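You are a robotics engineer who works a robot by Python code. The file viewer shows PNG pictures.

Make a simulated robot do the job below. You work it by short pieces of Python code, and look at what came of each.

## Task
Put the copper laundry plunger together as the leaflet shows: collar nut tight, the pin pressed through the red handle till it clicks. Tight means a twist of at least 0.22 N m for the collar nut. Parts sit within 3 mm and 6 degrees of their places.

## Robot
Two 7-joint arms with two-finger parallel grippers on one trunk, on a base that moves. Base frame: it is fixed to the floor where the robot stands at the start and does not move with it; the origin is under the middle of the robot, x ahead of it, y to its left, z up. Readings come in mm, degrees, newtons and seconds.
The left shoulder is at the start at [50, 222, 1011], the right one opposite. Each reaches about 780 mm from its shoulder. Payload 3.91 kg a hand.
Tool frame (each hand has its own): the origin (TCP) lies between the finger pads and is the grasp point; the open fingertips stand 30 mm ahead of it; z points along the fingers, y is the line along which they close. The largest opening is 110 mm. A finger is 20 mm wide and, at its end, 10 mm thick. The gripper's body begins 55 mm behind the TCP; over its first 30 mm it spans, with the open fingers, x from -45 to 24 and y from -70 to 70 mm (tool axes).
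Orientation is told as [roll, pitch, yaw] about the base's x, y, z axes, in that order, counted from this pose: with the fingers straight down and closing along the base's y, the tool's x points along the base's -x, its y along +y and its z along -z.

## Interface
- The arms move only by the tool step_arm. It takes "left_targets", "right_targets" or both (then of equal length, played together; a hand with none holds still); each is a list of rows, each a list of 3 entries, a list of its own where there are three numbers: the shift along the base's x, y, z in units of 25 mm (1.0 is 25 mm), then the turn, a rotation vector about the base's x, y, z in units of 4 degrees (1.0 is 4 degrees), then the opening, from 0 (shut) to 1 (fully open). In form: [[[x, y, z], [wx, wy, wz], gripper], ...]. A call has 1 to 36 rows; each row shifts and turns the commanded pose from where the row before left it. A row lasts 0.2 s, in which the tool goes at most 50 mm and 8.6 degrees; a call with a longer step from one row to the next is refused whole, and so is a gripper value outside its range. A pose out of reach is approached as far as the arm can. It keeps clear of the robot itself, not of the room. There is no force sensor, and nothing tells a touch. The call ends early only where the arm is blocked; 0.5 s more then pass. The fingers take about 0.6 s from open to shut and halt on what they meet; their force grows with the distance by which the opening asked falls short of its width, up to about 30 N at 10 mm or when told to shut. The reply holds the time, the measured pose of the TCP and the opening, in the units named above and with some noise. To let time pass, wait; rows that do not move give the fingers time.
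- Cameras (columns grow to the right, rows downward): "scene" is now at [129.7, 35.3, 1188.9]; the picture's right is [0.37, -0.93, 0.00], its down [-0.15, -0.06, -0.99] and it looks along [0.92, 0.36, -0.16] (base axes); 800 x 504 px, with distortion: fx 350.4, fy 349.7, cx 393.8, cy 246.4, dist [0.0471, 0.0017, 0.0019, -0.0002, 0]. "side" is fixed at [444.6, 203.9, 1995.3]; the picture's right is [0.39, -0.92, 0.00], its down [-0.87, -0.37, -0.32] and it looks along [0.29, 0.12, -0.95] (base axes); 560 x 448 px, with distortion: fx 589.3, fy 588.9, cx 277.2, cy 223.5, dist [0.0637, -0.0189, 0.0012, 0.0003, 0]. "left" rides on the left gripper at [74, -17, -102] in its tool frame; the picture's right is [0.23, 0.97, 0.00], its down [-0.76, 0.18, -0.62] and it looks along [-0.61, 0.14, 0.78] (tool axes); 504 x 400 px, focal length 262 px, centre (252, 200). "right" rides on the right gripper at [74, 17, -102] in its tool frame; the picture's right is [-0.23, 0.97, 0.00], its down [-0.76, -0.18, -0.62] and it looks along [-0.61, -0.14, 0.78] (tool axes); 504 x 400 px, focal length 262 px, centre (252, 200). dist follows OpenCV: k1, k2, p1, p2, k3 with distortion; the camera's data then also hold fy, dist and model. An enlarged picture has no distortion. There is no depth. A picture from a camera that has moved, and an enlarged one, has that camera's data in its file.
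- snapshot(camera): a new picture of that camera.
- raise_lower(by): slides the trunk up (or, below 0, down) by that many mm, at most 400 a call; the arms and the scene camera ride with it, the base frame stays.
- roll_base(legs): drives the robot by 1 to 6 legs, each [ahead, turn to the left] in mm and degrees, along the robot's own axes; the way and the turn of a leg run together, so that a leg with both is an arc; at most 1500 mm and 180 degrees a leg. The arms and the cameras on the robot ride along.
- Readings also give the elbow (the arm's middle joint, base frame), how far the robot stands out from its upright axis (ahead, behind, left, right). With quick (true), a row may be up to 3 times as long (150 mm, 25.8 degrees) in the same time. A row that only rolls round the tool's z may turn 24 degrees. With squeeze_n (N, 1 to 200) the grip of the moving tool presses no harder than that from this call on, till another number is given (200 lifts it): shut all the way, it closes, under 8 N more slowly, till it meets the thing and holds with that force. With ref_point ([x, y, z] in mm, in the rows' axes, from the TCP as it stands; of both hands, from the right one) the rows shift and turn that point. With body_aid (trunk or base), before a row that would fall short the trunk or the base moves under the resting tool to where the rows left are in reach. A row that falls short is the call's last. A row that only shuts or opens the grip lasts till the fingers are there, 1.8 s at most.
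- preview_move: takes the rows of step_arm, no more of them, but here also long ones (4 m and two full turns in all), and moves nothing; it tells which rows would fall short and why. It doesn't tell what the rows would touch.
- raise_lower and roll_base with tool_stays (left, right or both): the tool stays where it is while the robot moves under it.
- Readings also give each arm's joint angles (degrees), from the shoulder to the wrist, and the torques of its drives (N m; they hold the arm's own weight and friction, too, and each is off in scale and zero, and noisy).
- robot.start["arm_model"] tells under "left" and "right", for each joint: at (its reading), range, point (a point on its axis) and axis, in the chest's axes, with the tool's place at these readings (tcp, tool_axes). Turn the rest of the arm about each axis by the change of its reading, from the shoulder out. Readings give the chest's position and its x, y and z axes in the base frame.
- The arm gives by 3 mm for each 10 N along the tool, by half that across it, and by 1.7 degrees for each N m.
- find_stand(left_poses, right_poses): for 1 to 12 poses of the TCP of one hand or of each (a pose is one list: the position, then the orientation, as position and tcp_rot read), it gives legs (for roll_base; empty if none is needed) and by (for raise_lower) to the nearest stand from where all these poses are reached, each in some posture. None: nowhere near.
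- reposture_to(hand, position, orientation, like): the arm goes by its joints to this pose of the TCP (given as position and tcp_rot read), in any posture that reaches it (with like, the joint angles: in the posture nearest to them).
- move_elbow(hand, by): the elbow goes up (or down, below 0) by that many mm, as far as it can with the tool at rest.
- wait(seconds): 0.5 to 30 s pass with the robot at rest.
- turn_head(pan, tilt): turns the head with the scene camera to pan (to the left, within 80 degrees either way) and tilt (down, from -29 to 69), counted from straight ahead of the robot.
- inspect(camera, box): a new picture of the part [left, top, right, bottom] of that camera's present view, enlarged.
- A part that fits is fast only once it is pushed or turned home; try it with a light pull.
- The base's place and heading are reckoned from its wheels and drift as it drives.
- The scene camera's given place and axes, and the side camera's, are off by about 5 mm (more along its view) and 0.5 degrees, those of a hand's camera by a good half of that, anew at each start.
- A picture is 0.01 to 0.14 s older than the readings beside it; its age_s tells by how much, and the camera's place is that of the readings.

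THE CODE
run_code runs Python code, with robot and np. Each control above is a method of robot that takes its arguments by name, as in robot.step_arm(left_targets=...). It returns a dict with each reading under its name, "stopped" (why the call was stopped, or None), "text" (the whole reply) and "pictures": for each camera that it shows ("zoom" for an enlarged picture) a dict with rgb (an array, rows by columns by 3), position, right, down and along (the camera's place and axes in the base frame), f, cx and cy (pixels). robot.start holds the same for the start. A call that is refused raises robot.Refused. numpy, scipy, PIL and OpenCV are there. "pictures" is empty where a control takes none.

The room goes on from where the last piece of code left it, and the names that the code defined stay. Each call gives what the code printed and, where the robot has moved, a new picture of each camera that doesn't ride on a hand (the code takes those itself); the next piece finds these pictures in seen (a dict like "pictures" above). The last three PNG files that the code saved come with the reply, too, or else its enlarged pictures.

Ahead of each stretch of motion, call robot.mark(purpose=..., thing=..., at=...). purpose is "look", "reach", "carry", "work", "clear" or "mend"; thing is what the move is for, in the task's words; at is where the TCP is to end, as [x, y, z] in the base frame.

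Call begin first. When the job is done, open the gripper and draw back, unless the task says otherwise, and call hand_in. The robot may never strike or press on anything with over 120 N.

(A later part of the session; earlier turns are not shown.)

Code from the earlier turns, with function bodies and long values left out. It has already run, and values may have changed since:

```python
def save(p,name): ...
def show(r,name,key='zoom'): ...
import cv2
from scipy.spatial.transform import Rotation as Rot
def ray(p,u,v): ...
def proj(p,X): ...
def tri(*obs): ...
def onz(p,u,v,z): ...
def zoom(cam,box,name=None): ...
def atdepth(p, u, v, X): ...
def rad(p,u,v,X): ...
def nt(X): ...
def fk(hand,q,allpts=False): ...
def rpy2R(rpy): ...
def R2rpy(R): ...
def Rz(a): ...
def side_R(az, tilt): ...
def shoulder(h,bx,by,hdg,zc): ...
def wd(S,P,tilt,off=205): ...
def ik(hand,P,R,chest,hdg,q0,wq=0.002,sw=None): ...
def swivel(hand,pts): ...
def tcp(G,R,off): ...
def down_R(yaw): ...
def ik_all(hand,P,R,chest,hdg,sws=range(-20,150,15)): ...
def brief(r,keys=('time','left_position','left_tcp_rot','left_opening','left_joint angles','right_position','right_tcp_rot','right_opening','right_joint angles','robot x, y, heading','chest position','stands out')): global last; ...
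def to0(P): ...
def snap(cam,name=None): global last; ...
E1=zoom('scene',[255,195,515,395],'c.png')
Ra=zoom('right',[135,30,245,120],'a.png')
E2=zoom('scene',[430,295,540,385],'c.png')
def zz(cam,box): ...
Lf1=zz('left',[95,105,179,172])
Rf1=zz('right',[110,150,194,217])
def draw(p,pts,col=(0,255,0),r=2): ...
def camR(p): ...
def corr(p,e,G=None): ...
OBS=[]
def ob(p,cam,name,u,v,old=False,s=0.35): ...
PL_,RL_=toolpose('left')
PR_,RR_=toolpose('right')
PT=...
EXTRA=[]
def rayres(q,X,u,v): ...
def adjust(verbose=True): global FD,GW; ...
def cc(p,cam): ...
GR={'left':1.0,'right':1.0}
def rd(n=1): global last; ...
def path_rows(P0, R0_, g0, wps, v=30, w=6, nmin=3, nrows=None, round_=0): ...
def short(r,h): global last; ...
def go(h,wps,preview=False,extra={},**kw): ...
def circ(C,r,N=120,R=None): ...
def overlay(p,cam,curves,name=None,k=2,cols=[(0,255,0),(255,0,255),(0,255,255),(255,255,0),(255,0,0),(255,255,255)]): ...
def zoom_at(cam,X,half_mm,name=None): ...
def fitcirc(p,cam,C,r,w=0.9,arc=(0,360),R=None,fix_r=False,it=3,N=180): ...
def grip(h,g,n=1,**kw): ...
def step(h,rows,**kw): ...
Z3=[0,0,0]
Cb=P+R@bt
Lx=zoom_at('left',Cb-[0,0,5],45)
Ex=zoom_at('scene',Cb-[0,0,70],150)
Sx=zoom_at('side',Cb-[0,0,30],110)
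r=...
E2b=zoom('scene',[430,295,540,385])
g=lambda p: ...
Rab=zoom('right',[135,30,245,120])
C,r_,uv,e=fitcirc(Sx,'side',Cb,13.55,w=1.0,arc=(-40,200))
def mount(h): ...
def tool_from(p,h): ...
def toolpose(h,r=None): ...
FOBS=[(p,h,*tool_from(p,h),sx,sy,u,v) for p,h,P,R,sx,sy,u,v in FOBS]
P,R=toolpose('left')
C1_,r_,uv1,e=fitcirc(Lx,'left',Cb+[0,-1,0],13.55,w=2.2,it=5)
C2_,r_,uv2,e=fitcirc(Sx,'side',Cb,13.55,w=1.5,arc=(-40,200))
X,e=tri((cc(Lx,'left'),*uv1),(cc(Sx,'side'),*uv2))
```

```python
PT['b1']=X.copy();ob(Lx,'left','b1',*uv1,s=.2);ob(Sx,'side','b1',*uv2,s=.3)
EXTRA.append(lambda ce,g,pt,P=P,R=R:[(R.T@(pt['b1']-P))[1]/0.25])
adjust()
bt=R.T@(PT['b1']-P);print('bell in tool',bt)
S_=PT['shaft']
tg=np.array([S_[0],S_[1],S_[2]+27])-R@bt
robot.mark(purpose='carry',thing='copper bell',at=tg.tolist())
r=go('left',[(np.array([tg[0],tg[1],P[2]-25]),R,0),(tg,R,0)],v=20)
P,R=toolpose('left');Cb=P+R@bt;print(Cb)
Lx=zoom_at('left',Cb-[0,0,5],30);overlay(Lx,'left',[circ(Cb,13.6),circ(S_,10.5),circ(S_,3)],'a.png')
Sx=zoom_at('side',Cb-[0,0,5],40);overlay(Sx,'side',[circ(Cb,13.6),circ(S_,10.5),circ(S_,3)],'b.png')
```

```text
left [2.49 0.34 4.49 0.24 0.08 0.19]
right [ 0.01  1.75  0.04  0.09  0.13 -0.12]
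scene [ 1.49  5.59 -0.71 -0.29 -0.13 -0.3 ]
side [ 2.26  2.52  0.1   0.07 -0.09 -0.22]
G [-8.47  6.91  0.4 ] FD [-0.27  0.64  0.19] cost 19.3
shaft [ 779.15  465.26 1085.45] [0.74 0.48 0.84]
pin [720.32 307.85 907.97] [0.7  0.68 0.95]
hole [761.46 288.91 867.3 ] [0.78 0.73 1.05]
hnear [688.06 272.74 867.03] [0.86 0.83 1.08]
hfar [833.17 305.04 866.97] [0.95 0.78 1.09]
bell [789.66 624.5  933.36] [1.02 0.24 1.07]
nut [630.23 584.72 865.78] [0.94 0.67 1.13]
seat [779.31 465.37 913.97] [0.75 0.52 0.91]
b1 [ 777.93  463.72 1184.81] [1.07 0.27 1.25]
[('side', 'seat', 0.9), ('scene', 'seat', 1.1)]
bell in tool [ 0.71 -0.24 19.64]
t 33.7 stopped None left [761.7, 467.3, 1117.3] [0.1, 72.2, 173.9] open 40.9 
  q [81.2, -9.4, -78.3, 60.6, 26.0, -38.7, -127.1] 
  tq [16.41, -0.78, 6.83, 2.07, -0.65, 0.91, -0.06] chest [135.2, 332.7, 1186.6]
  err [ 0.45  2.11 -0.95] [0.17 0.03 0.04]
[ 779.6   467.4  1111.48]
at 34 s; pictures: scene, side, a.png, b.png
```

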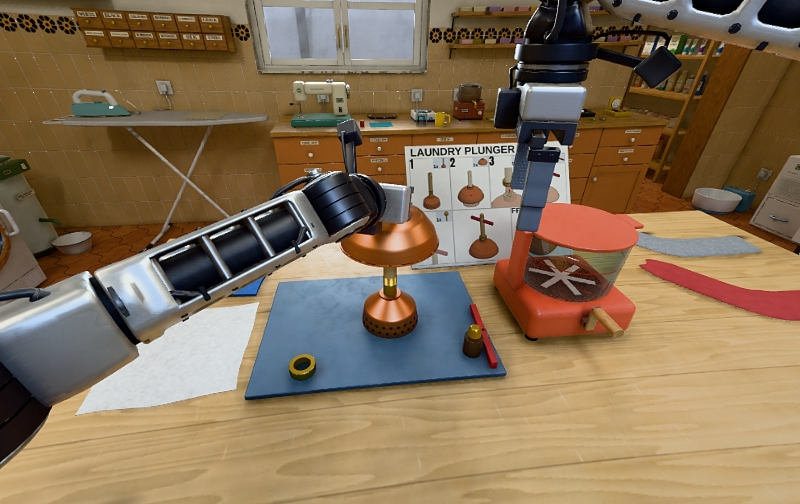

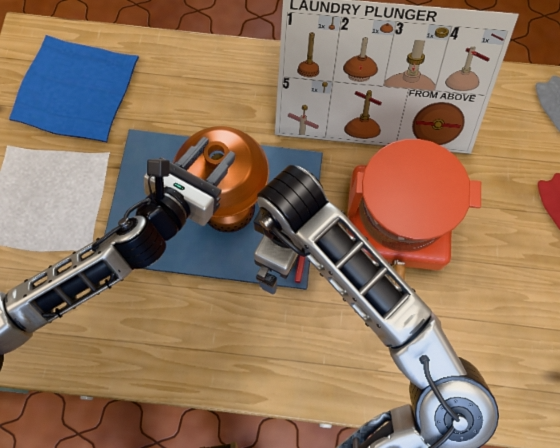

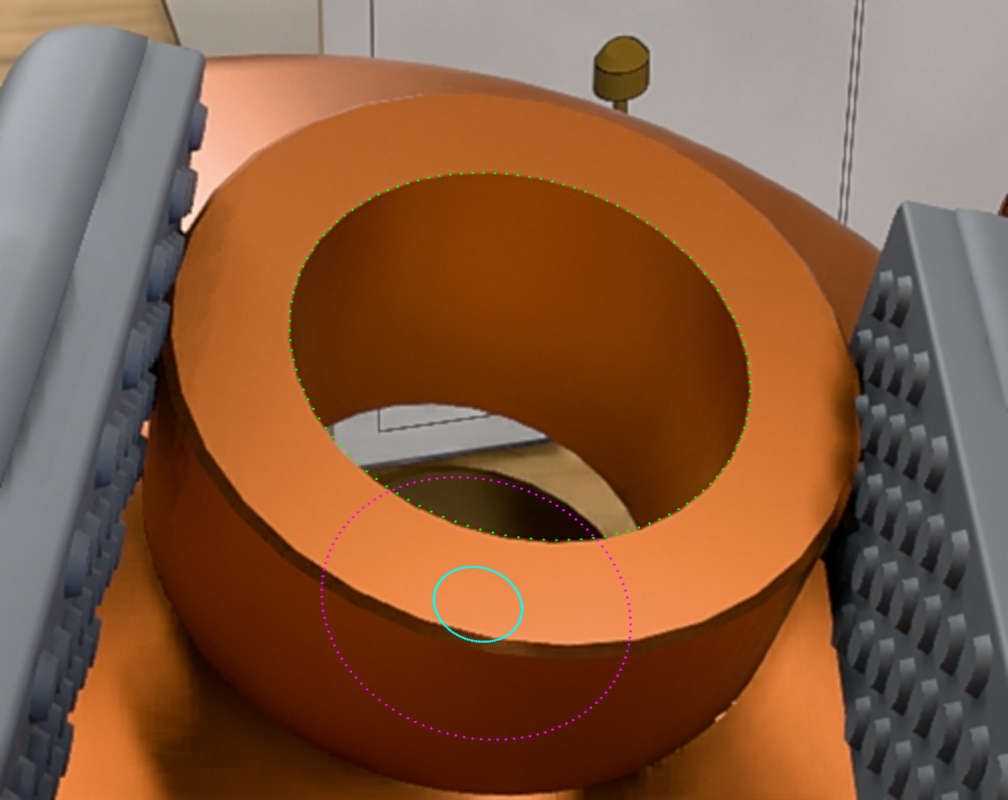

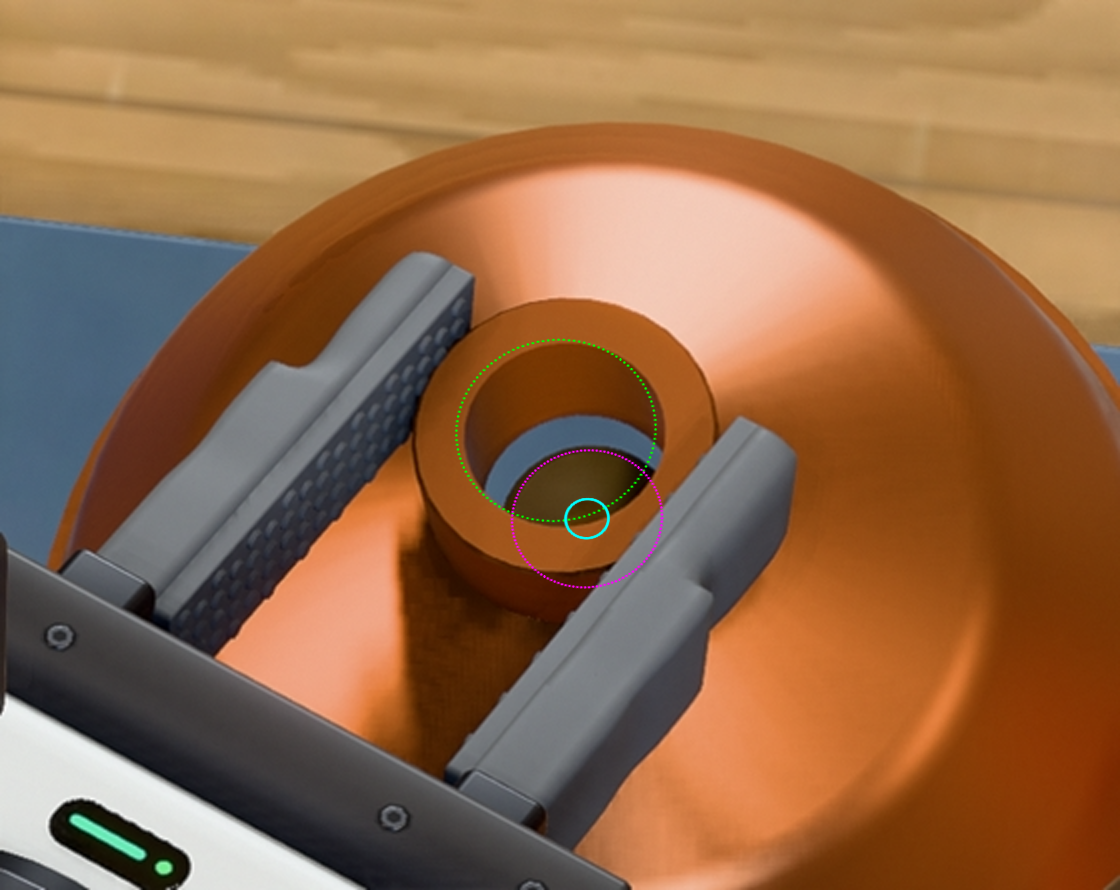

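```python
robot.mark(purpose='carry',thing='copper bell',at=(P+[-0.4,-0.9,-36]).tolist())
r=step('left',[([-0.4,-0.9,-1],Z3,0),([0,0,-3],Z3,0),([0,0,-5],Z3,0),([0,0,-8],Z3,0),([0,0,-10],Z3,0),([0,0,-9],Z3,0)])
P,R=toolpose('left');Cb=P+R@bt;print(Cb)
Lx=zoom_at('left',Cb,32);overlay(Lx,'left',[circ(Cb,13.6),circ(S_,10.5),circ(S_,3)],'a.png')
Sx=zoom_at('side',Cb,40);overlay(Sx,'side',[circ(Cb,13.6),circ(S_,10.5),circ(S_,3)],'b.png')
for p,c in((Lx,'left'),(Sx,'side')):
    print(c,'shaft',fitcirc(p,c,S_,3.1,w=1.8,it=5))
    print(c,'bell',fitcirc(p,c,Cb,20.2,w=1.5,it=5,arc=(130,230)))
```

```text
t 35.9 stopped None left [761.7, 469.1, 1082.3] [0.2, 72.2, 174.0] open 40.9 
  q [77.3, -9.4, -79.6, 59.8, 20.9, -36.4, -124.4] 
  tq [16.94, -0.91, 6.89, 2.2, -0.75, 0.79, -0.07] chest [135.2, 332.7, 1186.6]
[ 779.01  467.6  1076.84]
left shaft (array([ 780.12,  466.21, 1085.45]), np.float64(3.1189310693680254), array([277.8 , 148.88]), 0.021085391275921905)
left bell (array([ 778.65,  467.66, 1076.84]), np.float64(20.01518877311362), array([252.08, 202.38]), 0.020387303069830245)
side shaft (array([ 779.27,  465.52, 1085.45]), np.float64(3.0521903057746465), array([283.4 , 213.38]), 0.04009263636249605)
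side bell (array([ 779.13,  465.78, 1076.84]), np.float64(20.430066712104875), array([285.26, 226.09]), 0.06467682726195356)
at 36 s; pictures: scene, side, a.png, b.png
```

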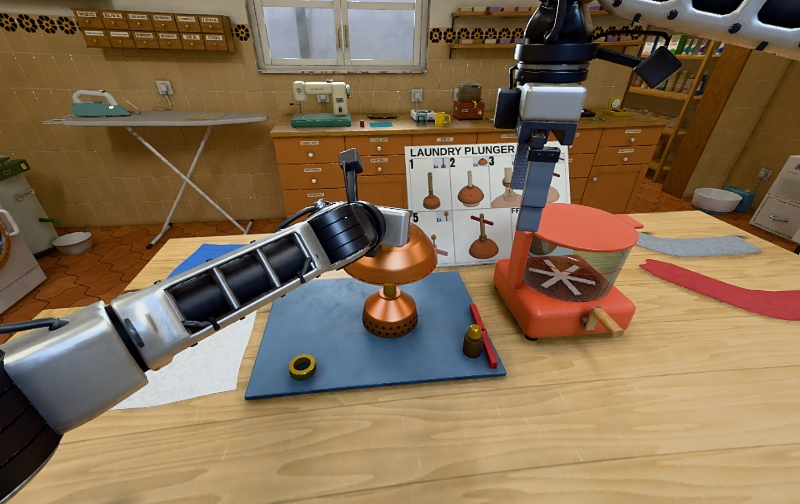

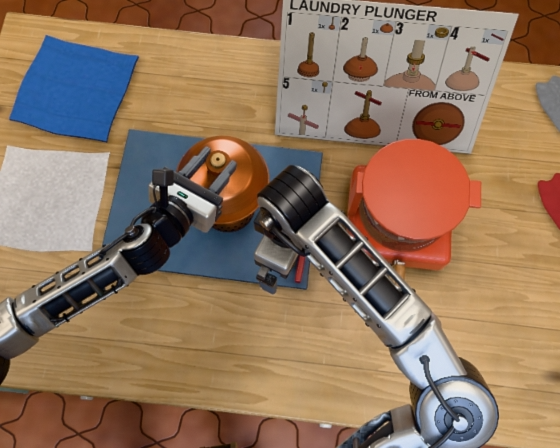

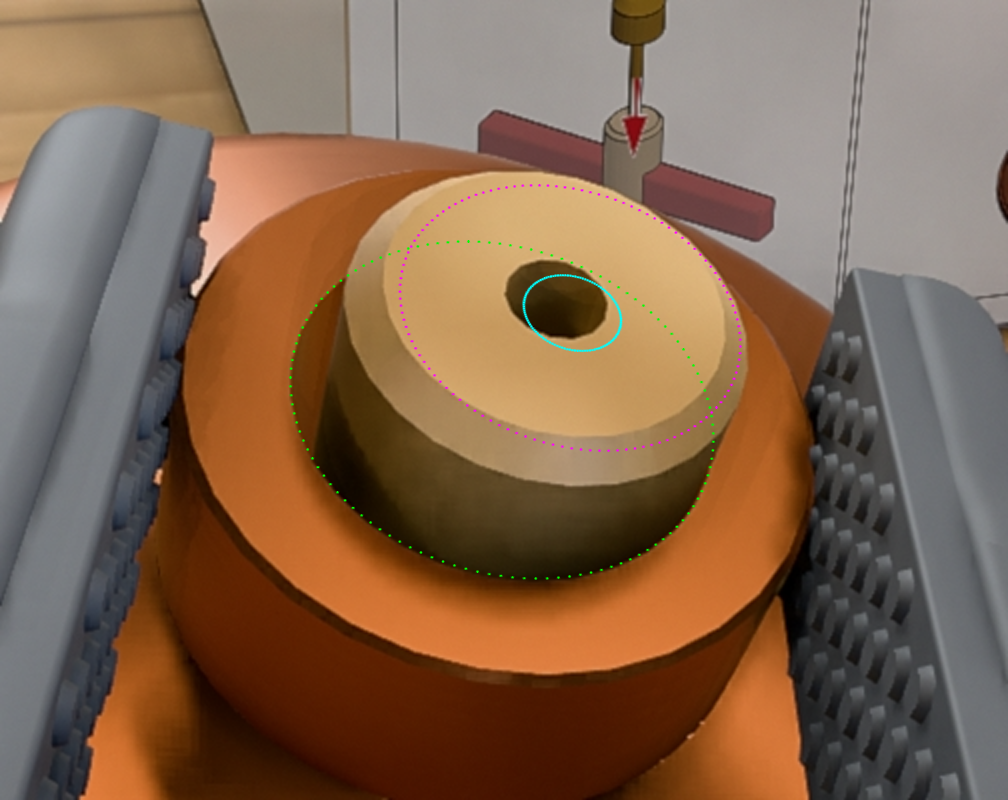

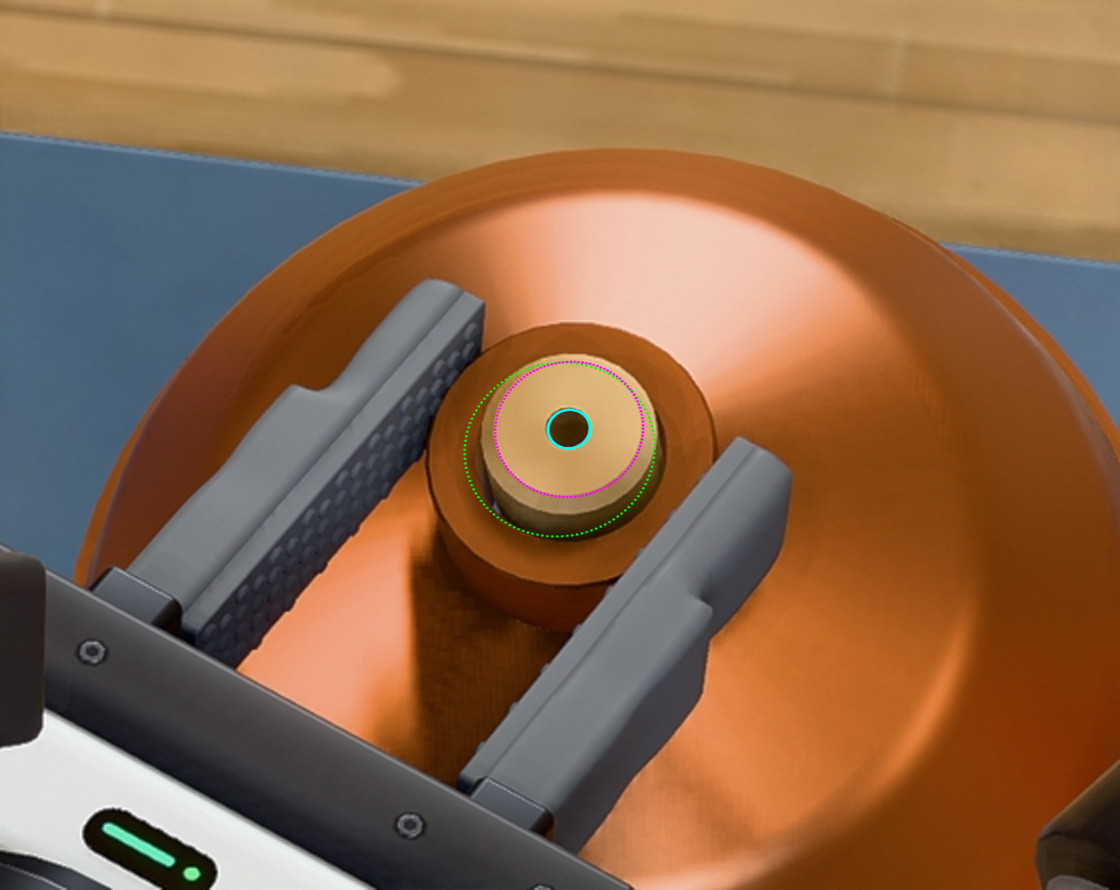

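```python
def rel(h,d,w=Z3,g=None,extra={},**kw):
    P,R=toolpose(h);g=GR[h] if g is None else g
    return go(h,[(P+np.array(d,float),Rot.from_rotvec(np.radians(w)).as_matrix()@R,g)],extra=extra,**kw)
robot.mark(purpose='carry',thing='copper bell',at=(P+[0.2,-0.6,-94]).tolist())
r=rel('left',[0.2,-0.6,-94],v=16)
P,R=toolpose('left');Cb=P+R@bt;print(Cb)
Lx=zoom_at('left',Cb,32);overlay(Lx,'left',[circ(Cb,13.6),circ([S_[0],S_[1],Cb[2]],12.3)],'a.png')
Sx=zoom_at('side',Cb+[0,0,40],60);overlay(Sx,'side',[circ(Cb,13.6),circ(S_,10.5),circ(S_,3)],'b.png')
print('side shaft',fitcirc(Sx,'side',S_,3.1,w=1.8,it=5))
print('side bell',fitcirc(Sx,'side',Cb,20.3,w=2,it=5,arc=(130,230),fix_r=True))
```

```text
t 37.8 stopped None left [762.4, 467.2, 988.7] [0.1, 72.2, 173.9] open 40.9 
  q [66.4, -11.7, -81.0, 52.1, 5.2, -28.0, -117.1] 
  tq [15.84, -3.67, 5.98, 3.53, -0.68, 0.62, 0.02] chest [135.3, 332.7, 1186.6]
  err [-0.66  0.11 -1.25] [-0.02 -0.03 -0.04]
[778.55 467.09 981.6 ]
side shaft (array([ 779.2 ,  466.01, 1085.45]), np.float64(3.044913366450619), array([263.95, 132.61]), 0.0495485034796037)
side bell (array([779.12, 466.44, 981.6 ]), 20.3, array([294.85, 272.8 ]), 0.06607579527115526)
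at 38 s; pictures: scene, side, a.png, b.png
```

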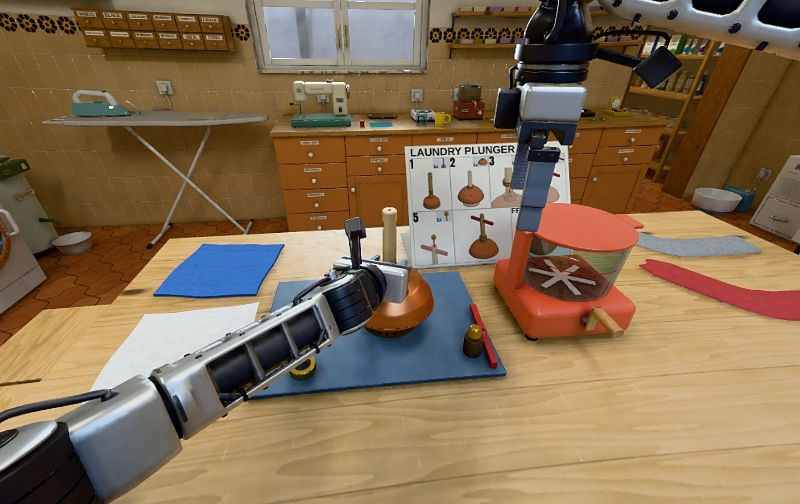

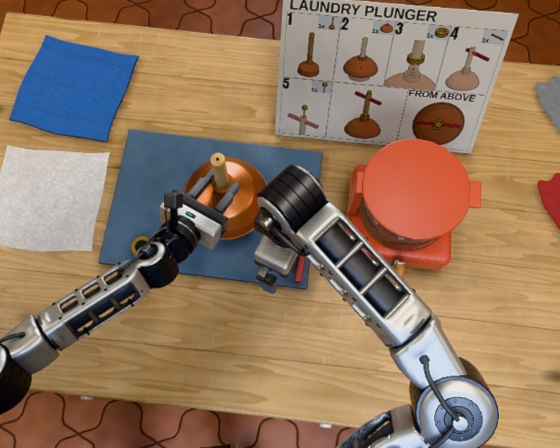

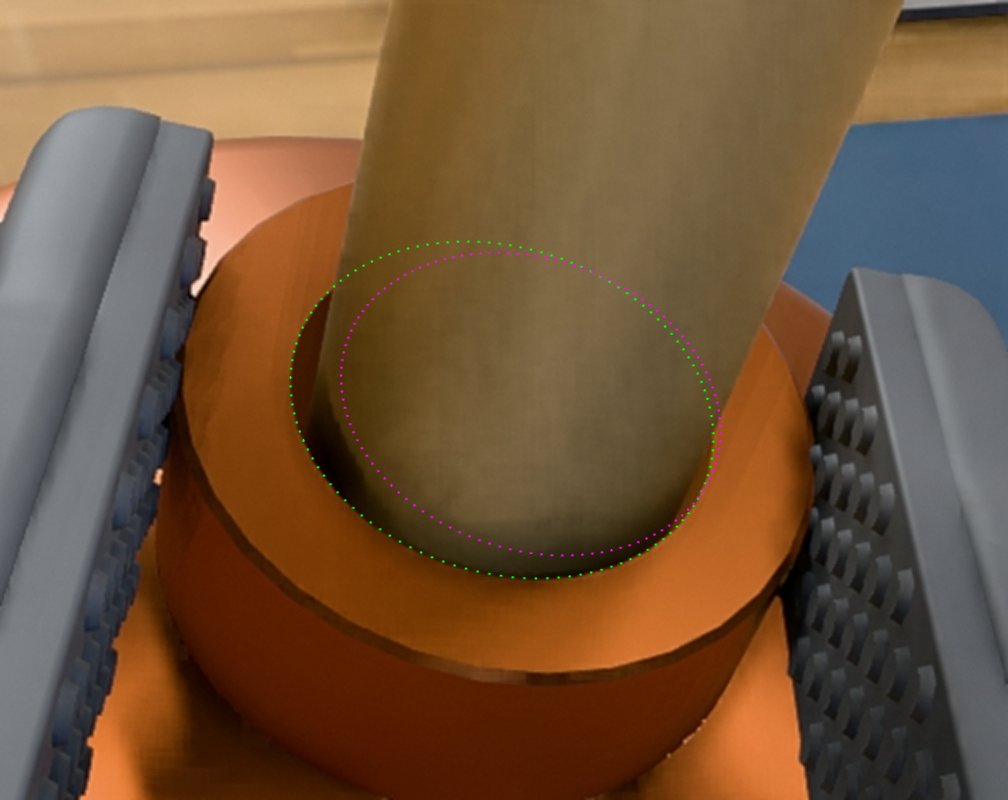

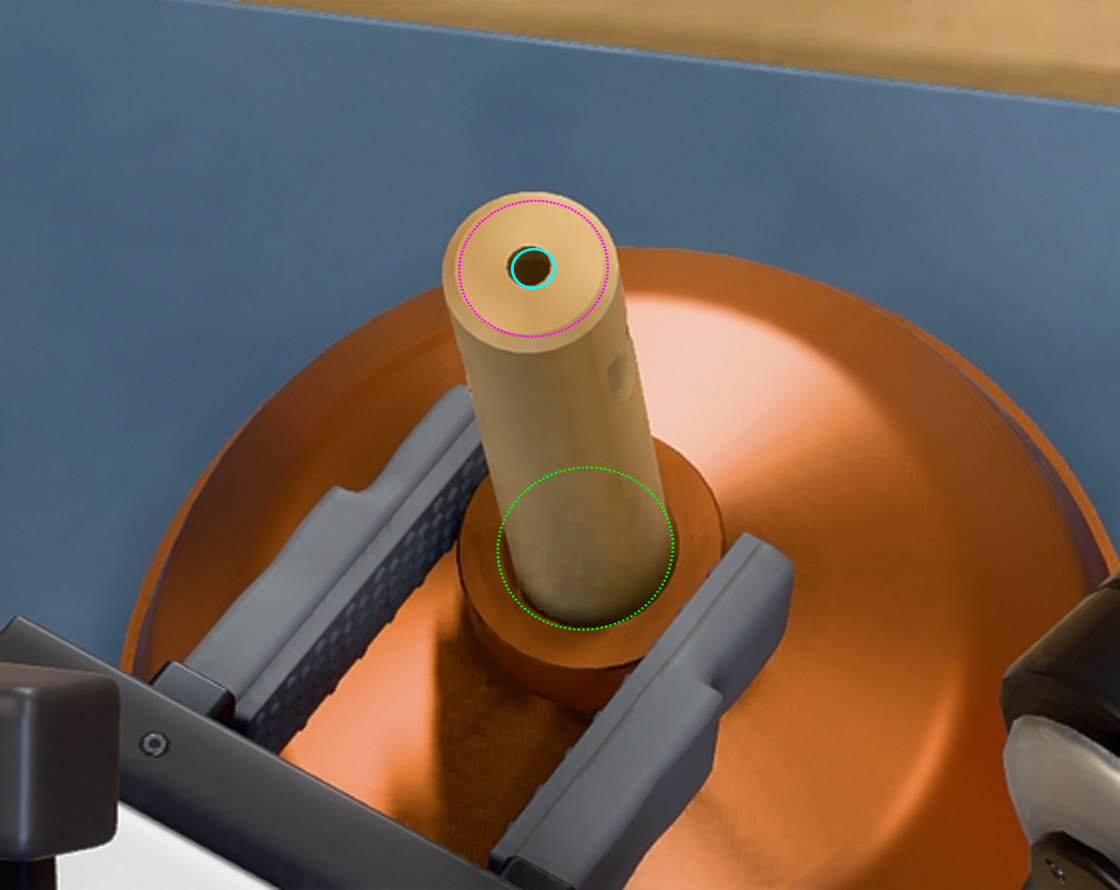

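```python
robot.mark(purpose='carry',thing='copper bell',at=(P+[0.5,-1.0,-44]).tolist())
r=step('left',[([0.4,-1.0,-1],Z3,0),([0,0,-4],Z3,0),([0,0,-7],Z3,0),([0,0,-8],Z3,0),([0,0,-8],Z3,0),([0,0,-7],Z3,0),([0,0,-5],Z3,0),([0,0,-3],Z3,0),([0,0,-1],Z3,0)])
P,R=toolpose('left');Cb=P+R@bt;print(Cb)
Lx=zoom_at('left',Cb,38);overlay(Lx,'left',[circ(Cb,13.6),circ([S_[0],S_[1],PT['seat'][2]+40],13),circ([S_[0],S_[1],PT['seat'][2]+25],13)],'a.png')
Sx=zoom_at('side',Cb+[0,0,60],60);overlay(Sx,'side',[circ(Cb,13.6),circ(S_,10.5),circ(S_,3)],'b.png')
print('side shaft',fitcirc(Sx,'side',S_,3.1,w=1.8,it=5))
print('side bell',fitcirc(Sx,'side',Cb,20.3,w=2,it=5,arc=(130,230),fix_r=True))
```

```text
t 40.0 stopped None left [761.1, 465.5, 946.5] [0.4, 72.4, 174.1] open 40.9 
  q [61.2, -14.5, -79.7, 44.7, -4.3, -22.5, -112.8] 
  tq [13.5, -4.37, 4.0, 3.13, -0.4, 0.55, 0.01] chest [134.2, 333.5, 1186.6]
[777.97 465.35 939.39]
side shaft (array([ 779.69,  465.51, 1085.45]), np.float64(3.0546055009888975), array([254.46,  99.53]), 0.039335205763576596)
side bell (array([779.29, 464.9 , 939.39]), 20.3, array([298.96, 291.17]), 0.06297635776518147)
at 40 s; pictures: scene, side, a.png, b.png
```

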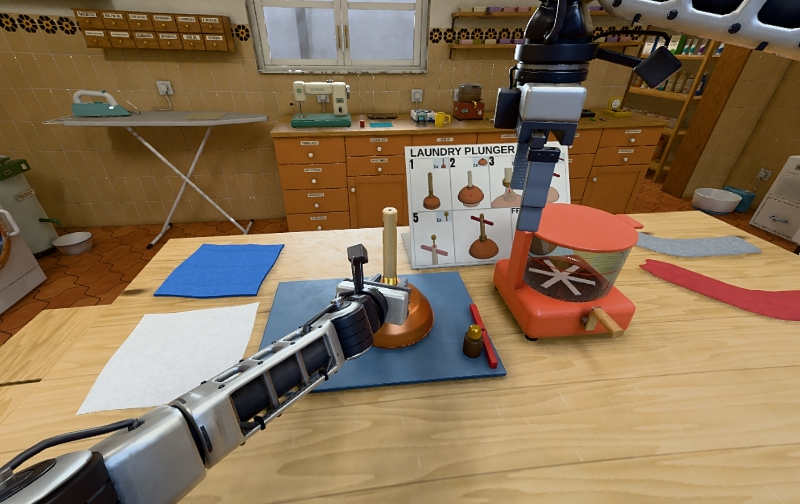

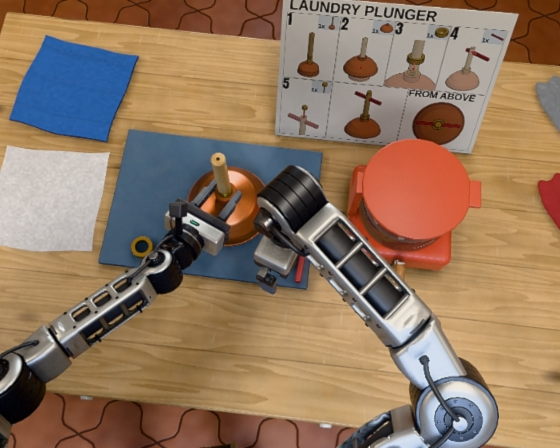

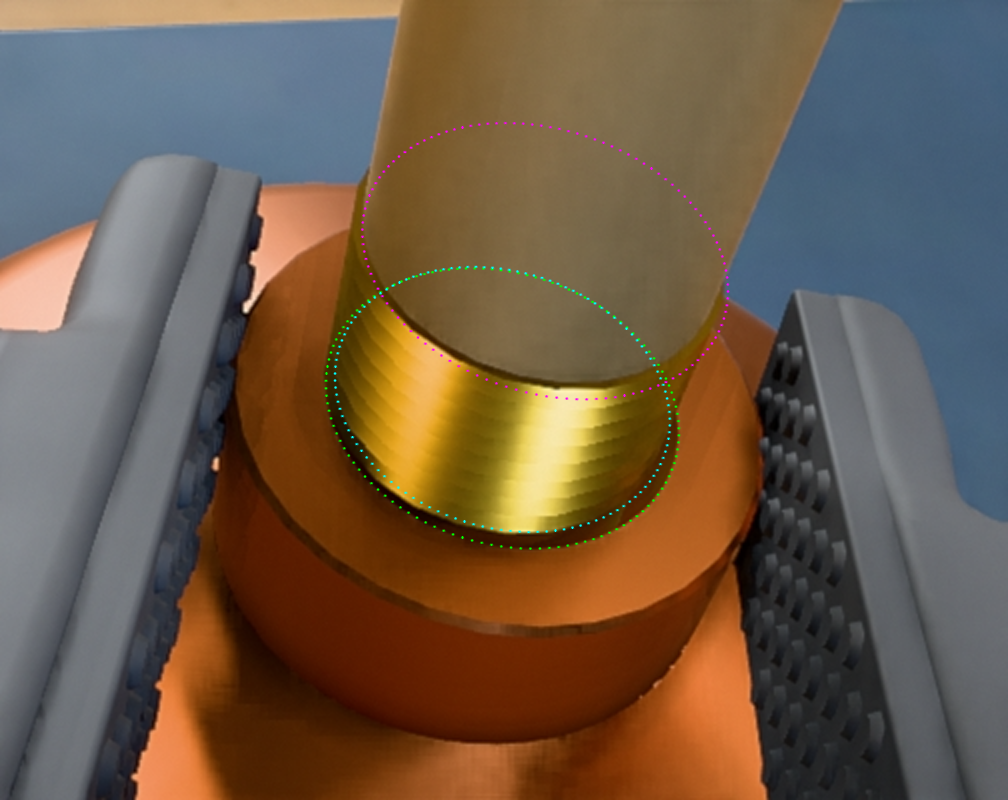

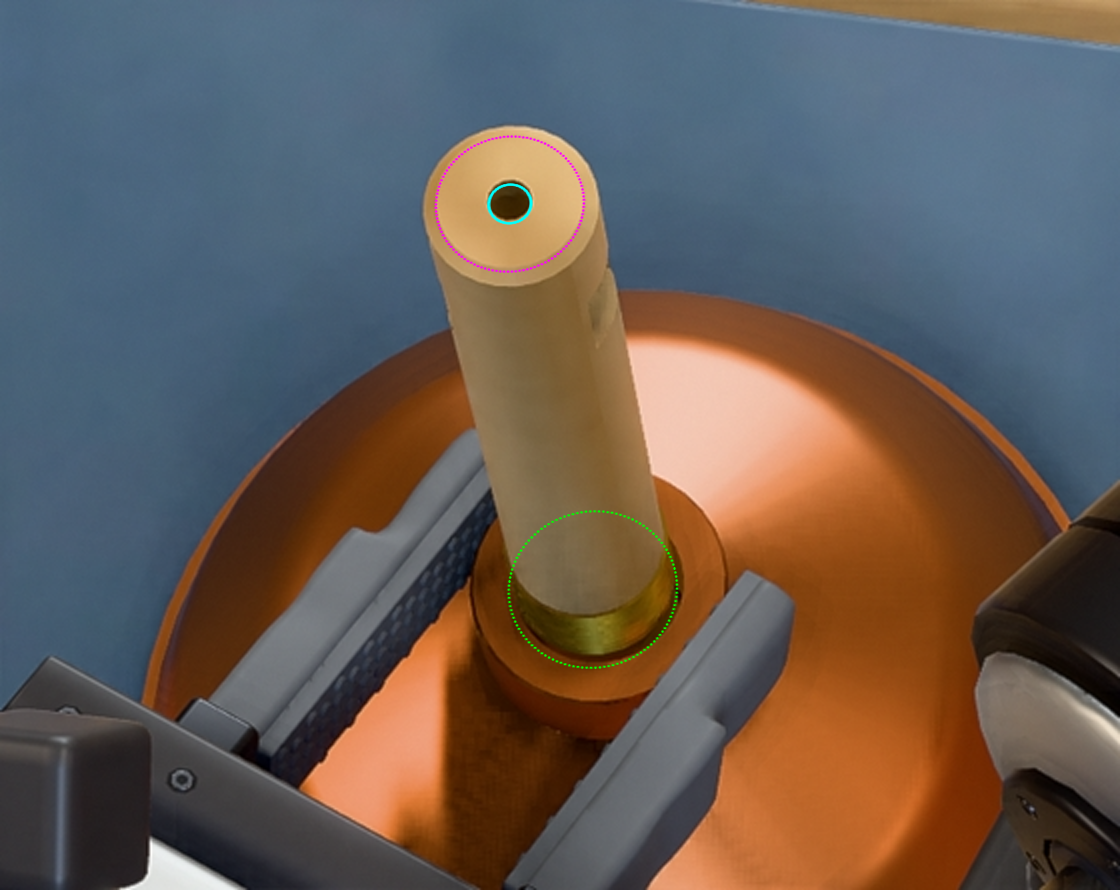

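```python
robot.mark(purpose='clear',thing='copper bell',at=(P-R[:,2]*45).tolist())
r=step('left',[([0.3,0,-1.0],Z3,0),(Z3,Z3,0.58)])
Lx=zoom_at('left',Cb,38);overlay(Lx,'left',[circ(Cb,13.6),circ([S_[0],S_[1],PT['seat'][2]+40],13),circ([S_[0],S_[1],PT['seat'][2]+25],13)],'b.png')
P,R=toolpose('left')
Rn=side_R(3,27);OFFN=19
Gn=PT['nut']+[0,0,0.3]
pre=tcp(Gn,Rn,OFFN)-Rn[:,2]*30+np.array([0,0,16])
wps=[(P-R[:,2]*45+[0,0,6],R,0.6),(np.array([625,545,965.]),side_R(0,24),0.6),(pre,Rn,0.6)]
go('left',wps+[(tcp(Gn,Rn,OFFN),Rn,0.6)],preview=True,round_=0.8)
robot.mark(purpose='reach',thing='collar nut',at=pre.tolist())
r=go('left',wps,v=28,round_=0.8)
N_=PT['nut']
Ln=zoom_at('left',N_-[0,0,5],35);overlay(Ln,'left',[circ(N_,13.2),circ(N_,21),circ(N_-[0,0,16],21)],'a.png')
Eb=zoom_at('scene',S_-[0,0,120],200,'c.png')
```

```text
t 40.7 stopped None left [762.0, 467.0, 942.7] [0.3, 72.4, 173.6] open 63.7 
  q [61.2, -14.6, -79.9, 44.0, -4.1, -21.4, -112.9] 
  tq [14.65, -4.08, 4.17, 3.22, -0.25, 0.46, -0.03] chest [134.5, 333.4, 1186.5]
12 rows: every row is in reach
t 44.1 stopped None left [588.9, 580.1, 906.0] [0.2, 63.0, -176.9] open 65.7 
  q [50.9, 23.7, -80.5, 99.5, -1.1, -49.5, -113.3] 
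  tq [11.29, -1.3, 5.99, 3.61, -0.71, 0.3, 0.01] chest [134.6, 333.5, 1186.7]
  err [1.16 0.11 2.51] [-0.03 -0.08 -0.07]
at 44 s; pictures: scene, side, b.png, a.png, c.png
```

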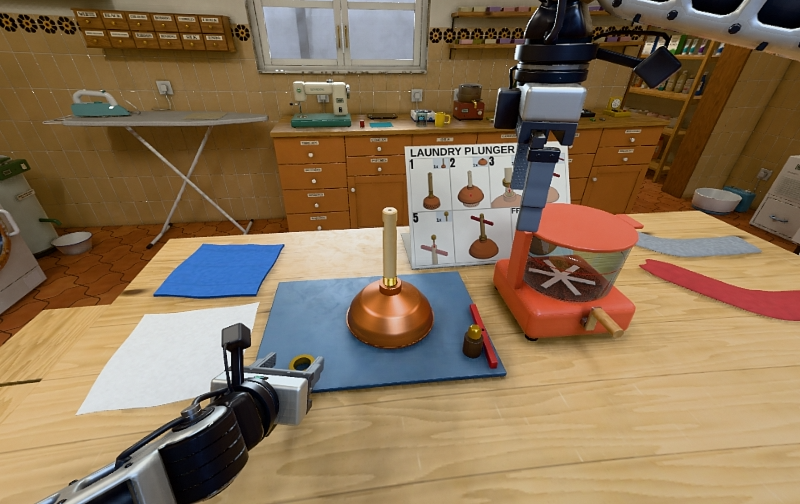

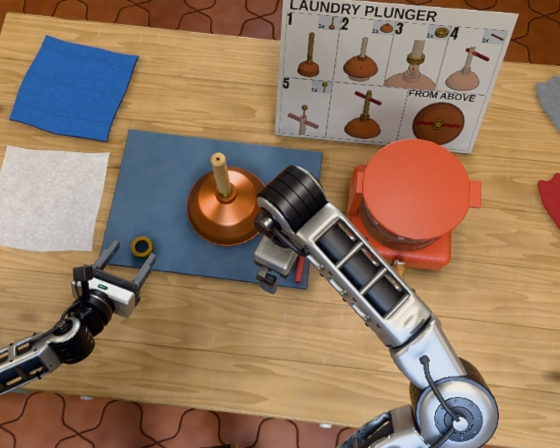

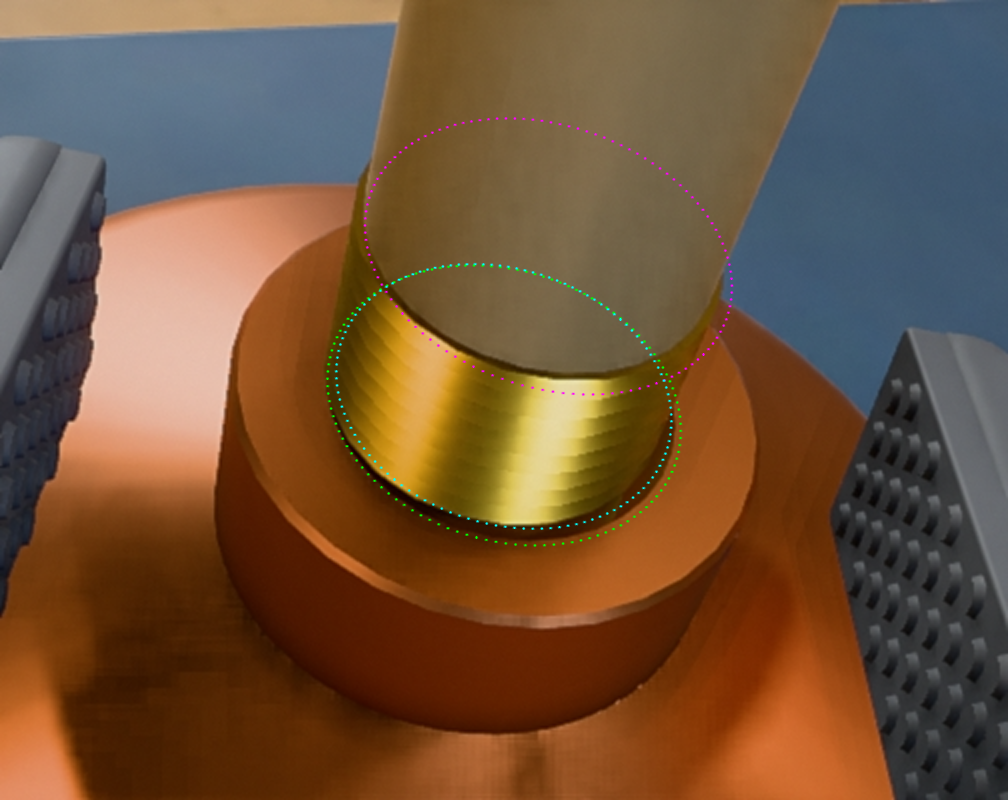

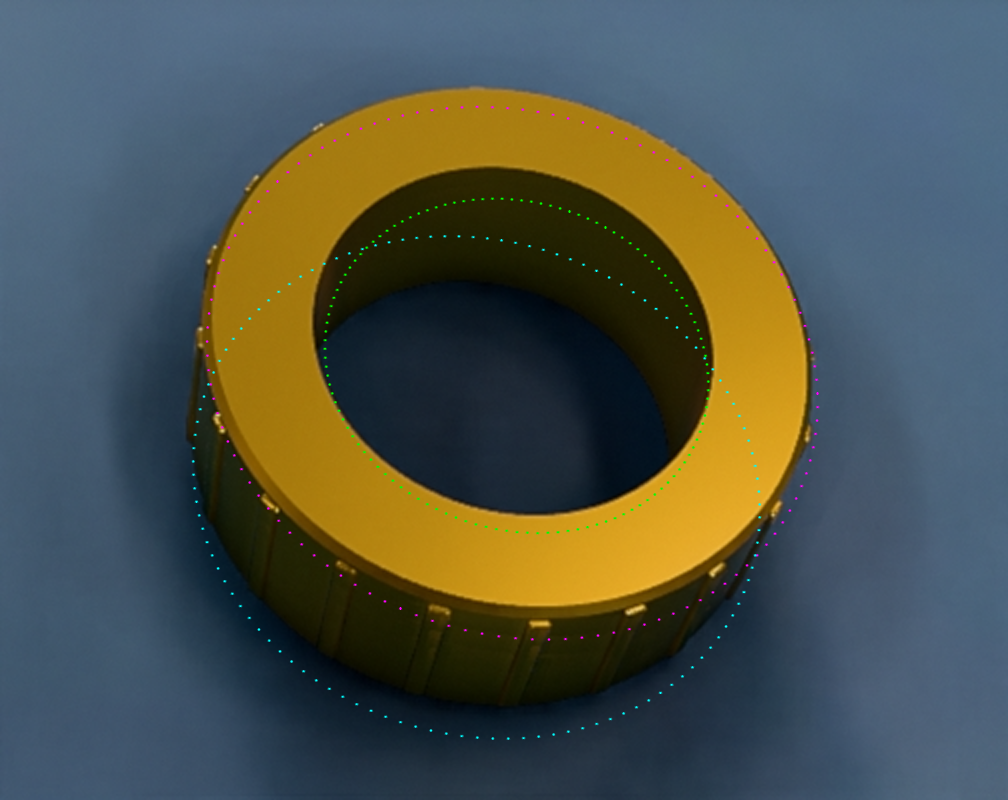

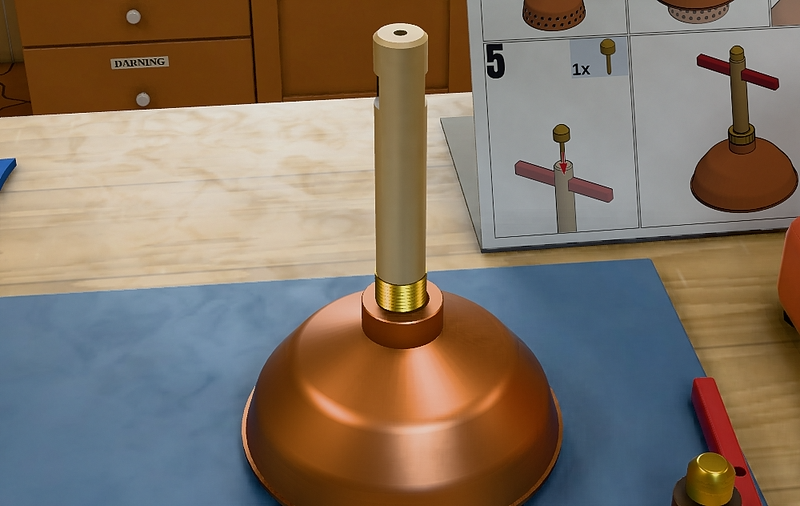

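```python
C1_,r1,uv1,e=fitcirc(Ln,'left',N_+[1.8,0.3,0],13.6,w=1.2,it=5);print('left',C1_,r1,e)
C1o,r1o,uv1o,e=fitcirc(Ln,'left',C1_,20.5,w=0.8,it=5,arc=(100,260));print('left outer',C1o,r1o,e)
Sn=zoom_at('side',N_,35);C2_,r2,uv2,e=fitcirc(Sn,'side',N_,13.5,w=1.2,it=5);print('side',C2_,r2,e)
En=zoom_at('scene',N_,45);C3_,r3,uv3,e=fitcirc(En,'scene',N_,13.5,w=1.2,it=5);print('scene',C3_,r3,e)
print(tri((cc(Ln,'left'),*uv1),(cc(Sn,'side'),*uv2),(cc(En,'scene'),*uv3)))
print(tri((cc(Sn,'side'),*uv2),(cc(En,'scene'),*uv3)))
o=cc(Ln,'left')['position']
for rr in (r2,r3,13.55): print(rr,o+(C1_-o)*rr/r1)
for hh in (14,15,16): print(hh,fitcirc(Ln,'left',C1_-[0,0,hh],r1,w=1.0,it=5,arc=(-60,50),fix_r=True))
overlay(En,'scene',[circ(C3_,r3),circ(C3_,21),circ(C3_-[0,0,15],21)],'a.png',k=1)
overlay(Ln,'left',[circ(C1_,r1),circ(C1_,21),circ(C1_-[0,0,15],21)],'b.png');
```

```text
left [632.14 585.29 865.78] 13.843681435102022 0.02006360335256563
left outer [632.07 585.29 865.78] 20.53332200580509 0.019623083751271864
side [629.78 584.83 865.78] 13.737748168949665 0.060145764219997844
scene [630.15 584.49 865.78] 13.790838657536852 0.05541530413137559
(array([630.32, 584.81, 866.43]), [1.27, 0.67, 0.7])
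(array([629.71, 584.44, 866.33]), [0.2, 0.2])
13.737748168949665 [631.37 585.35 866.92]
13.790838657536852 [631.75 585.32 866.35]
13.55 [630.   585.47 868.95]
14 (array([631.96, 585.23, 851.78]), np.float64(13.843681435102022), array([241.53, 220.37]), 0.03576094954603937)
15 (array([632.67, 585.18, 850.78]), np.float64(13.843681435102022), array([241.65, 219.82]), 0.020230454915133755)
16 (array([633.38, 585.11, 849.78]), np.float64(13.843681435102022), array([241.87, 219.3 ]), 0.036252748975231924)
at 44 s; pictures: a.png, b.png
```

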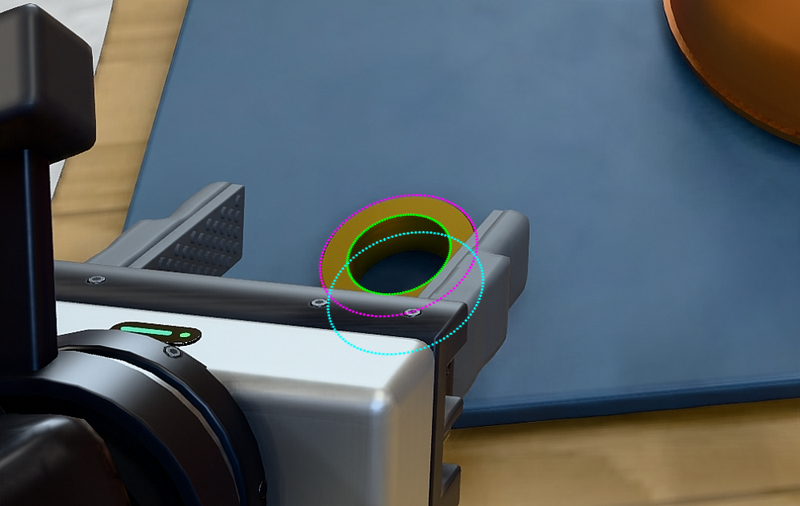

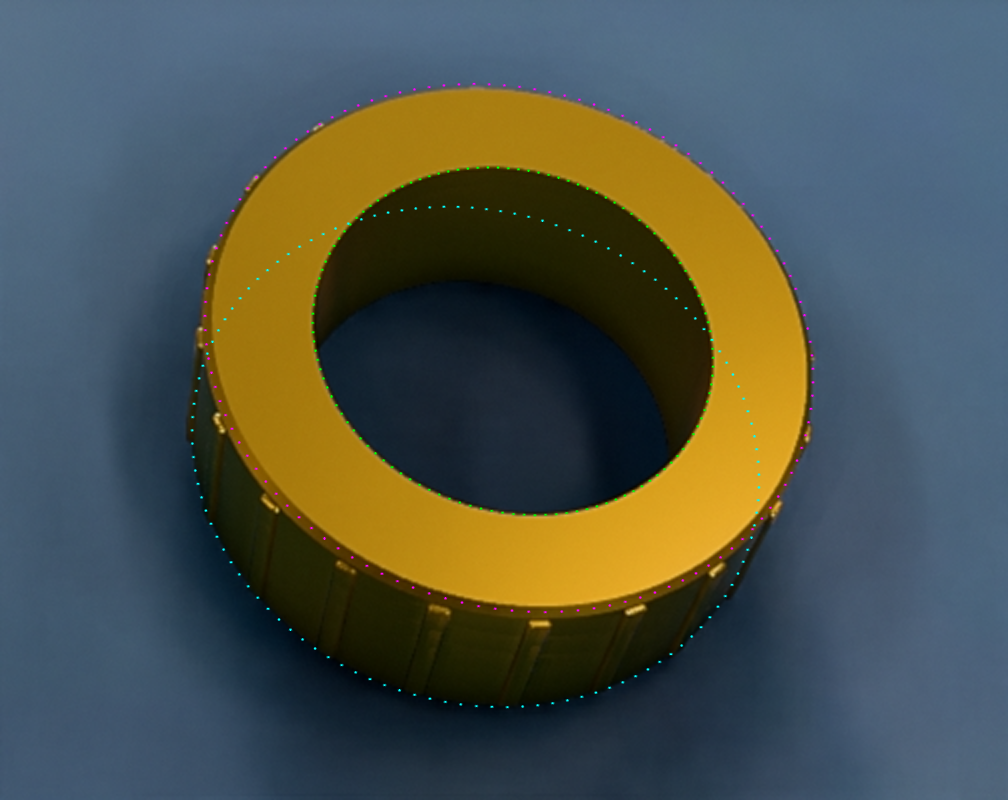

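```python
Gn=np.array([631.0,585.1,868.6])
robot.mark(purpose='reach',thing='collar nut',at=tcp(Gn,Rn,OFFN).tolist())
r=go('left',[(tcp(Gn,Rn,OFFN),Rn,0.48)],v=14)
P,R=toolpose('left')
Ln=zoom_at('left',N_-[0,0,5],42);C1_,r1,uv1,e=fitcirc(Ln,'left',[631.3,585.3,867],13.75,w=2,it=6);o=cc(Ln,'left')['position'];X=o+(C1_-o)*13.75/r1
print(C1_,r1,e,X,'in tool',R.T@(X-P),'tip corner z',(P+R@[-10,0,30])[2]-(X[2]-14.3))
overlay(Ln,'left',[circ(X,13.75),circ(X-[0,0,14.3],21)],'a.png');
```

```text
t 45.5 stopped None left [613.7, 581.9, 876.5] [0.2, 62.9, -176.5] open 53.7 
  q [49.8, 18.9, -80.8, 88.9, -3.8, -43.9, -111.9] 
  tq [12.68, -1.33, 5.86, 3.68, -0.56, 0.27, -0.03] chest [134.6, 333.5, 1186.7]
  err [-2.74 -0.64 -2.56] [-0.09  0.1   0.37]
[627.75 585.61 867.  ] 13.423388906161671 0.01995891624110107 [629.51 585.39 864.17] in tool [-1.04 -0.76 21.01] tip corner z 2.22817962987358
at 46 s; pictures: scene, side, a.png
```

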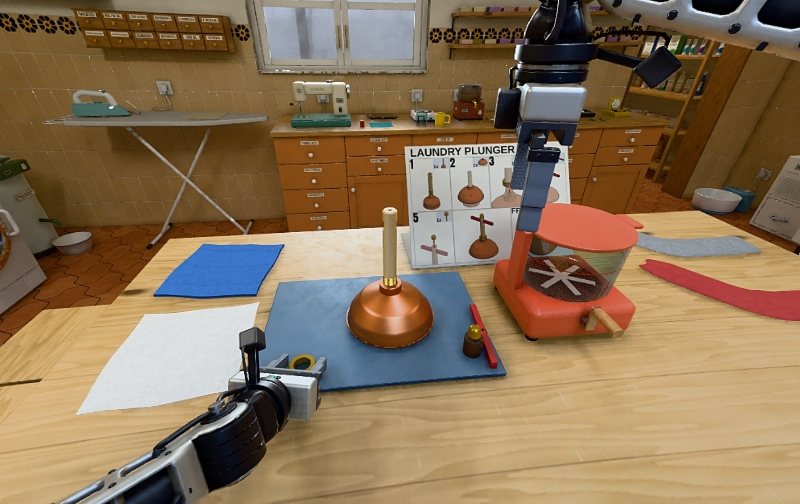

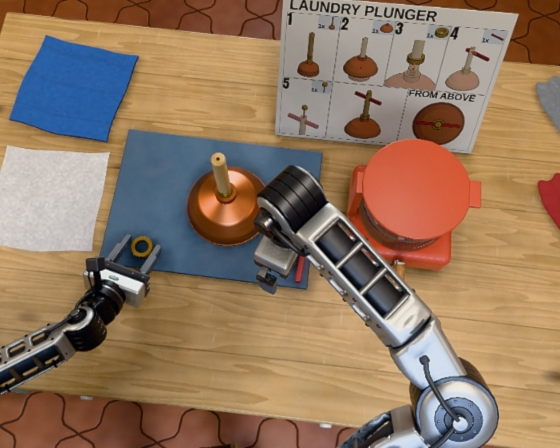

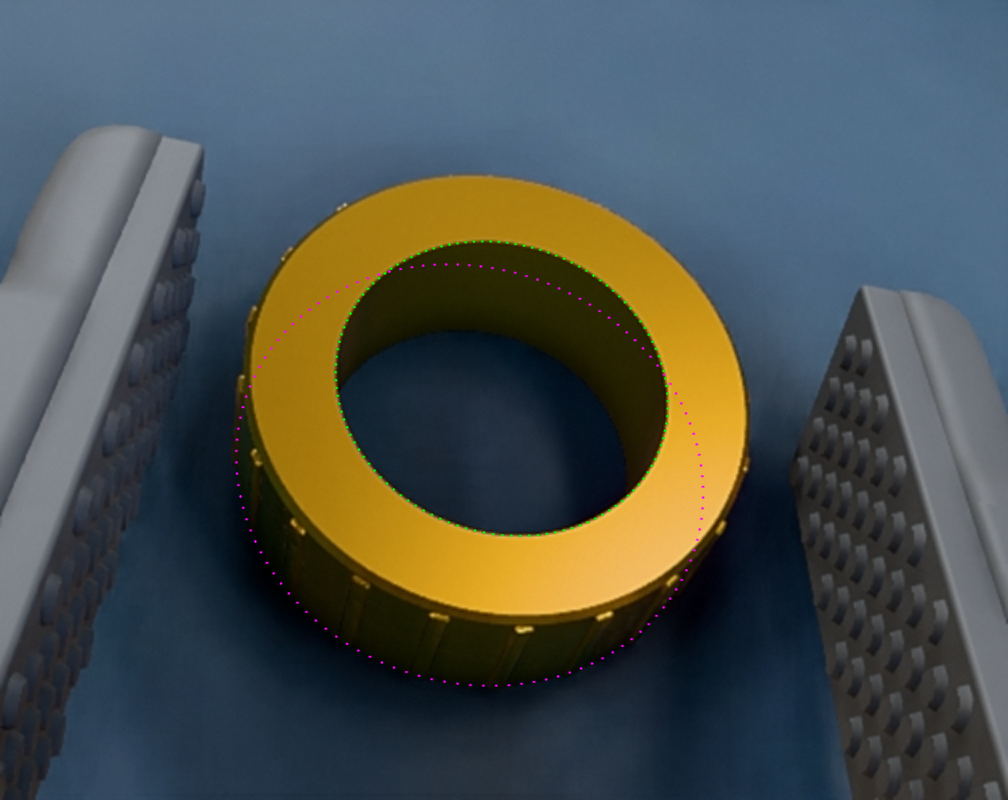

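```python
r=step('left',[([0,0.6,0],Z3,0.0)])
def nut_in_tool(guess_t,ax_t,name=None,arc=(0,360),half=40):
    P,R=toolpose('left');Cg=P+R@guess_t
    p=zoom_at('left',Cg-[0,0,3],half);P,R=tool_from(p,'left')
    Rn_=R@ax_t
    C,r1,uv,e=fitcirc(p,'left',Cg,13.75,w=1.5,it=6,R=Rn_,arc=arc);o=cc(p,'left')['position'];X=o+(C-o)*13.75/r1
    if name: overlay(p,'left',[circ(X,13.75,R=Rn_),circ(X-Rn_[:,2]*14.3,21,R=Rn_),circ(X-Rn_[:,2]*14.3,13.75,R=Rn_)],name)
    return R.T@(X-P),e,p
P,R=toolpose('left');nax=R.T@np.eye(3)
ntl,e,_=nut_in_tool(np.array([-1,0,21.]),nax);print('nut in tool',ntl,e)
P,R=toolpose('left')
Ro=Rz(-10.3)@R
S_=np.array([779.5,465.4,1085.5])
over=S_+[0,0,14.3+9]-Ro@ntl
wps=[(P+[0,0,50],R,0),(np.array([690,505,over[2]+8]),Rz(-7)@R,0),(over,Ro,0)]
go('left',wps+[(over-[0,0,160],Ro,0)],preview=True,round_=1.0)
robot.mark(purpose='carry',thing='collar nut',at=over.tolist())
r=go('left',wps,v=28,round_=1.0)
ntl2,e,Lx=nut_in_tool(ntl,nax);print('nut in tool',ntl2,e)
P,R=toolpose('left');Cn=P+R@ntl2;print(Cn)
overlay(Lx,'left',[circ(Cn,13.75),circ(Cn-[0,0,14.3],13.75),circ(S_,10.5),circ(S_,3.05)],'a.png')
Sx=zoom_at('side',Cn-[0,0,5],40);overlay(Sx,'side',[circ(Cn,13.75),circ(S_,10.5),circ(S_,3)],'b.png');
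```

```text
t 46.1 stopped None left [614.3, 582.2, 878.0] [0.1, 62.9, -176.5] open 40.2 
  q [49.8, 19.0, -80.8, 89.0, -3.7, -43.9, -111.9] 
  tq [12.43, -1.62, 5.97, 3.78, -0.63, 0.33, -0.01] chest [134.6, 333.5, 1186.7]
nut in tool [-1.11 -0.1  20.96] 0.019680255185536323
20 rows: every row is in reach
t 50.2 stopped None left [763.4, 468.1, 1119.7] [-0.5, 62.9, 172.6] open 40.2 
  q [83.6, -12.8, -73.5, 54.2, 41.1, -45.4, -143.1] 
  tq [15.23, -0.45, 5.82, 2.38, -0.45, 1.01, -0.04] chest [134.2, 333.4, 1185.9]
  err [ 0.56  0.26 -1.72] [ 0.24  0.03 -0.1 ]
nut in tool [-0.96 -0.14 20.77] 0.01966275213513611
[ 779.95  465.72 1107.28]
at 50 s; pictures: scene, side, a.png, b.png
```

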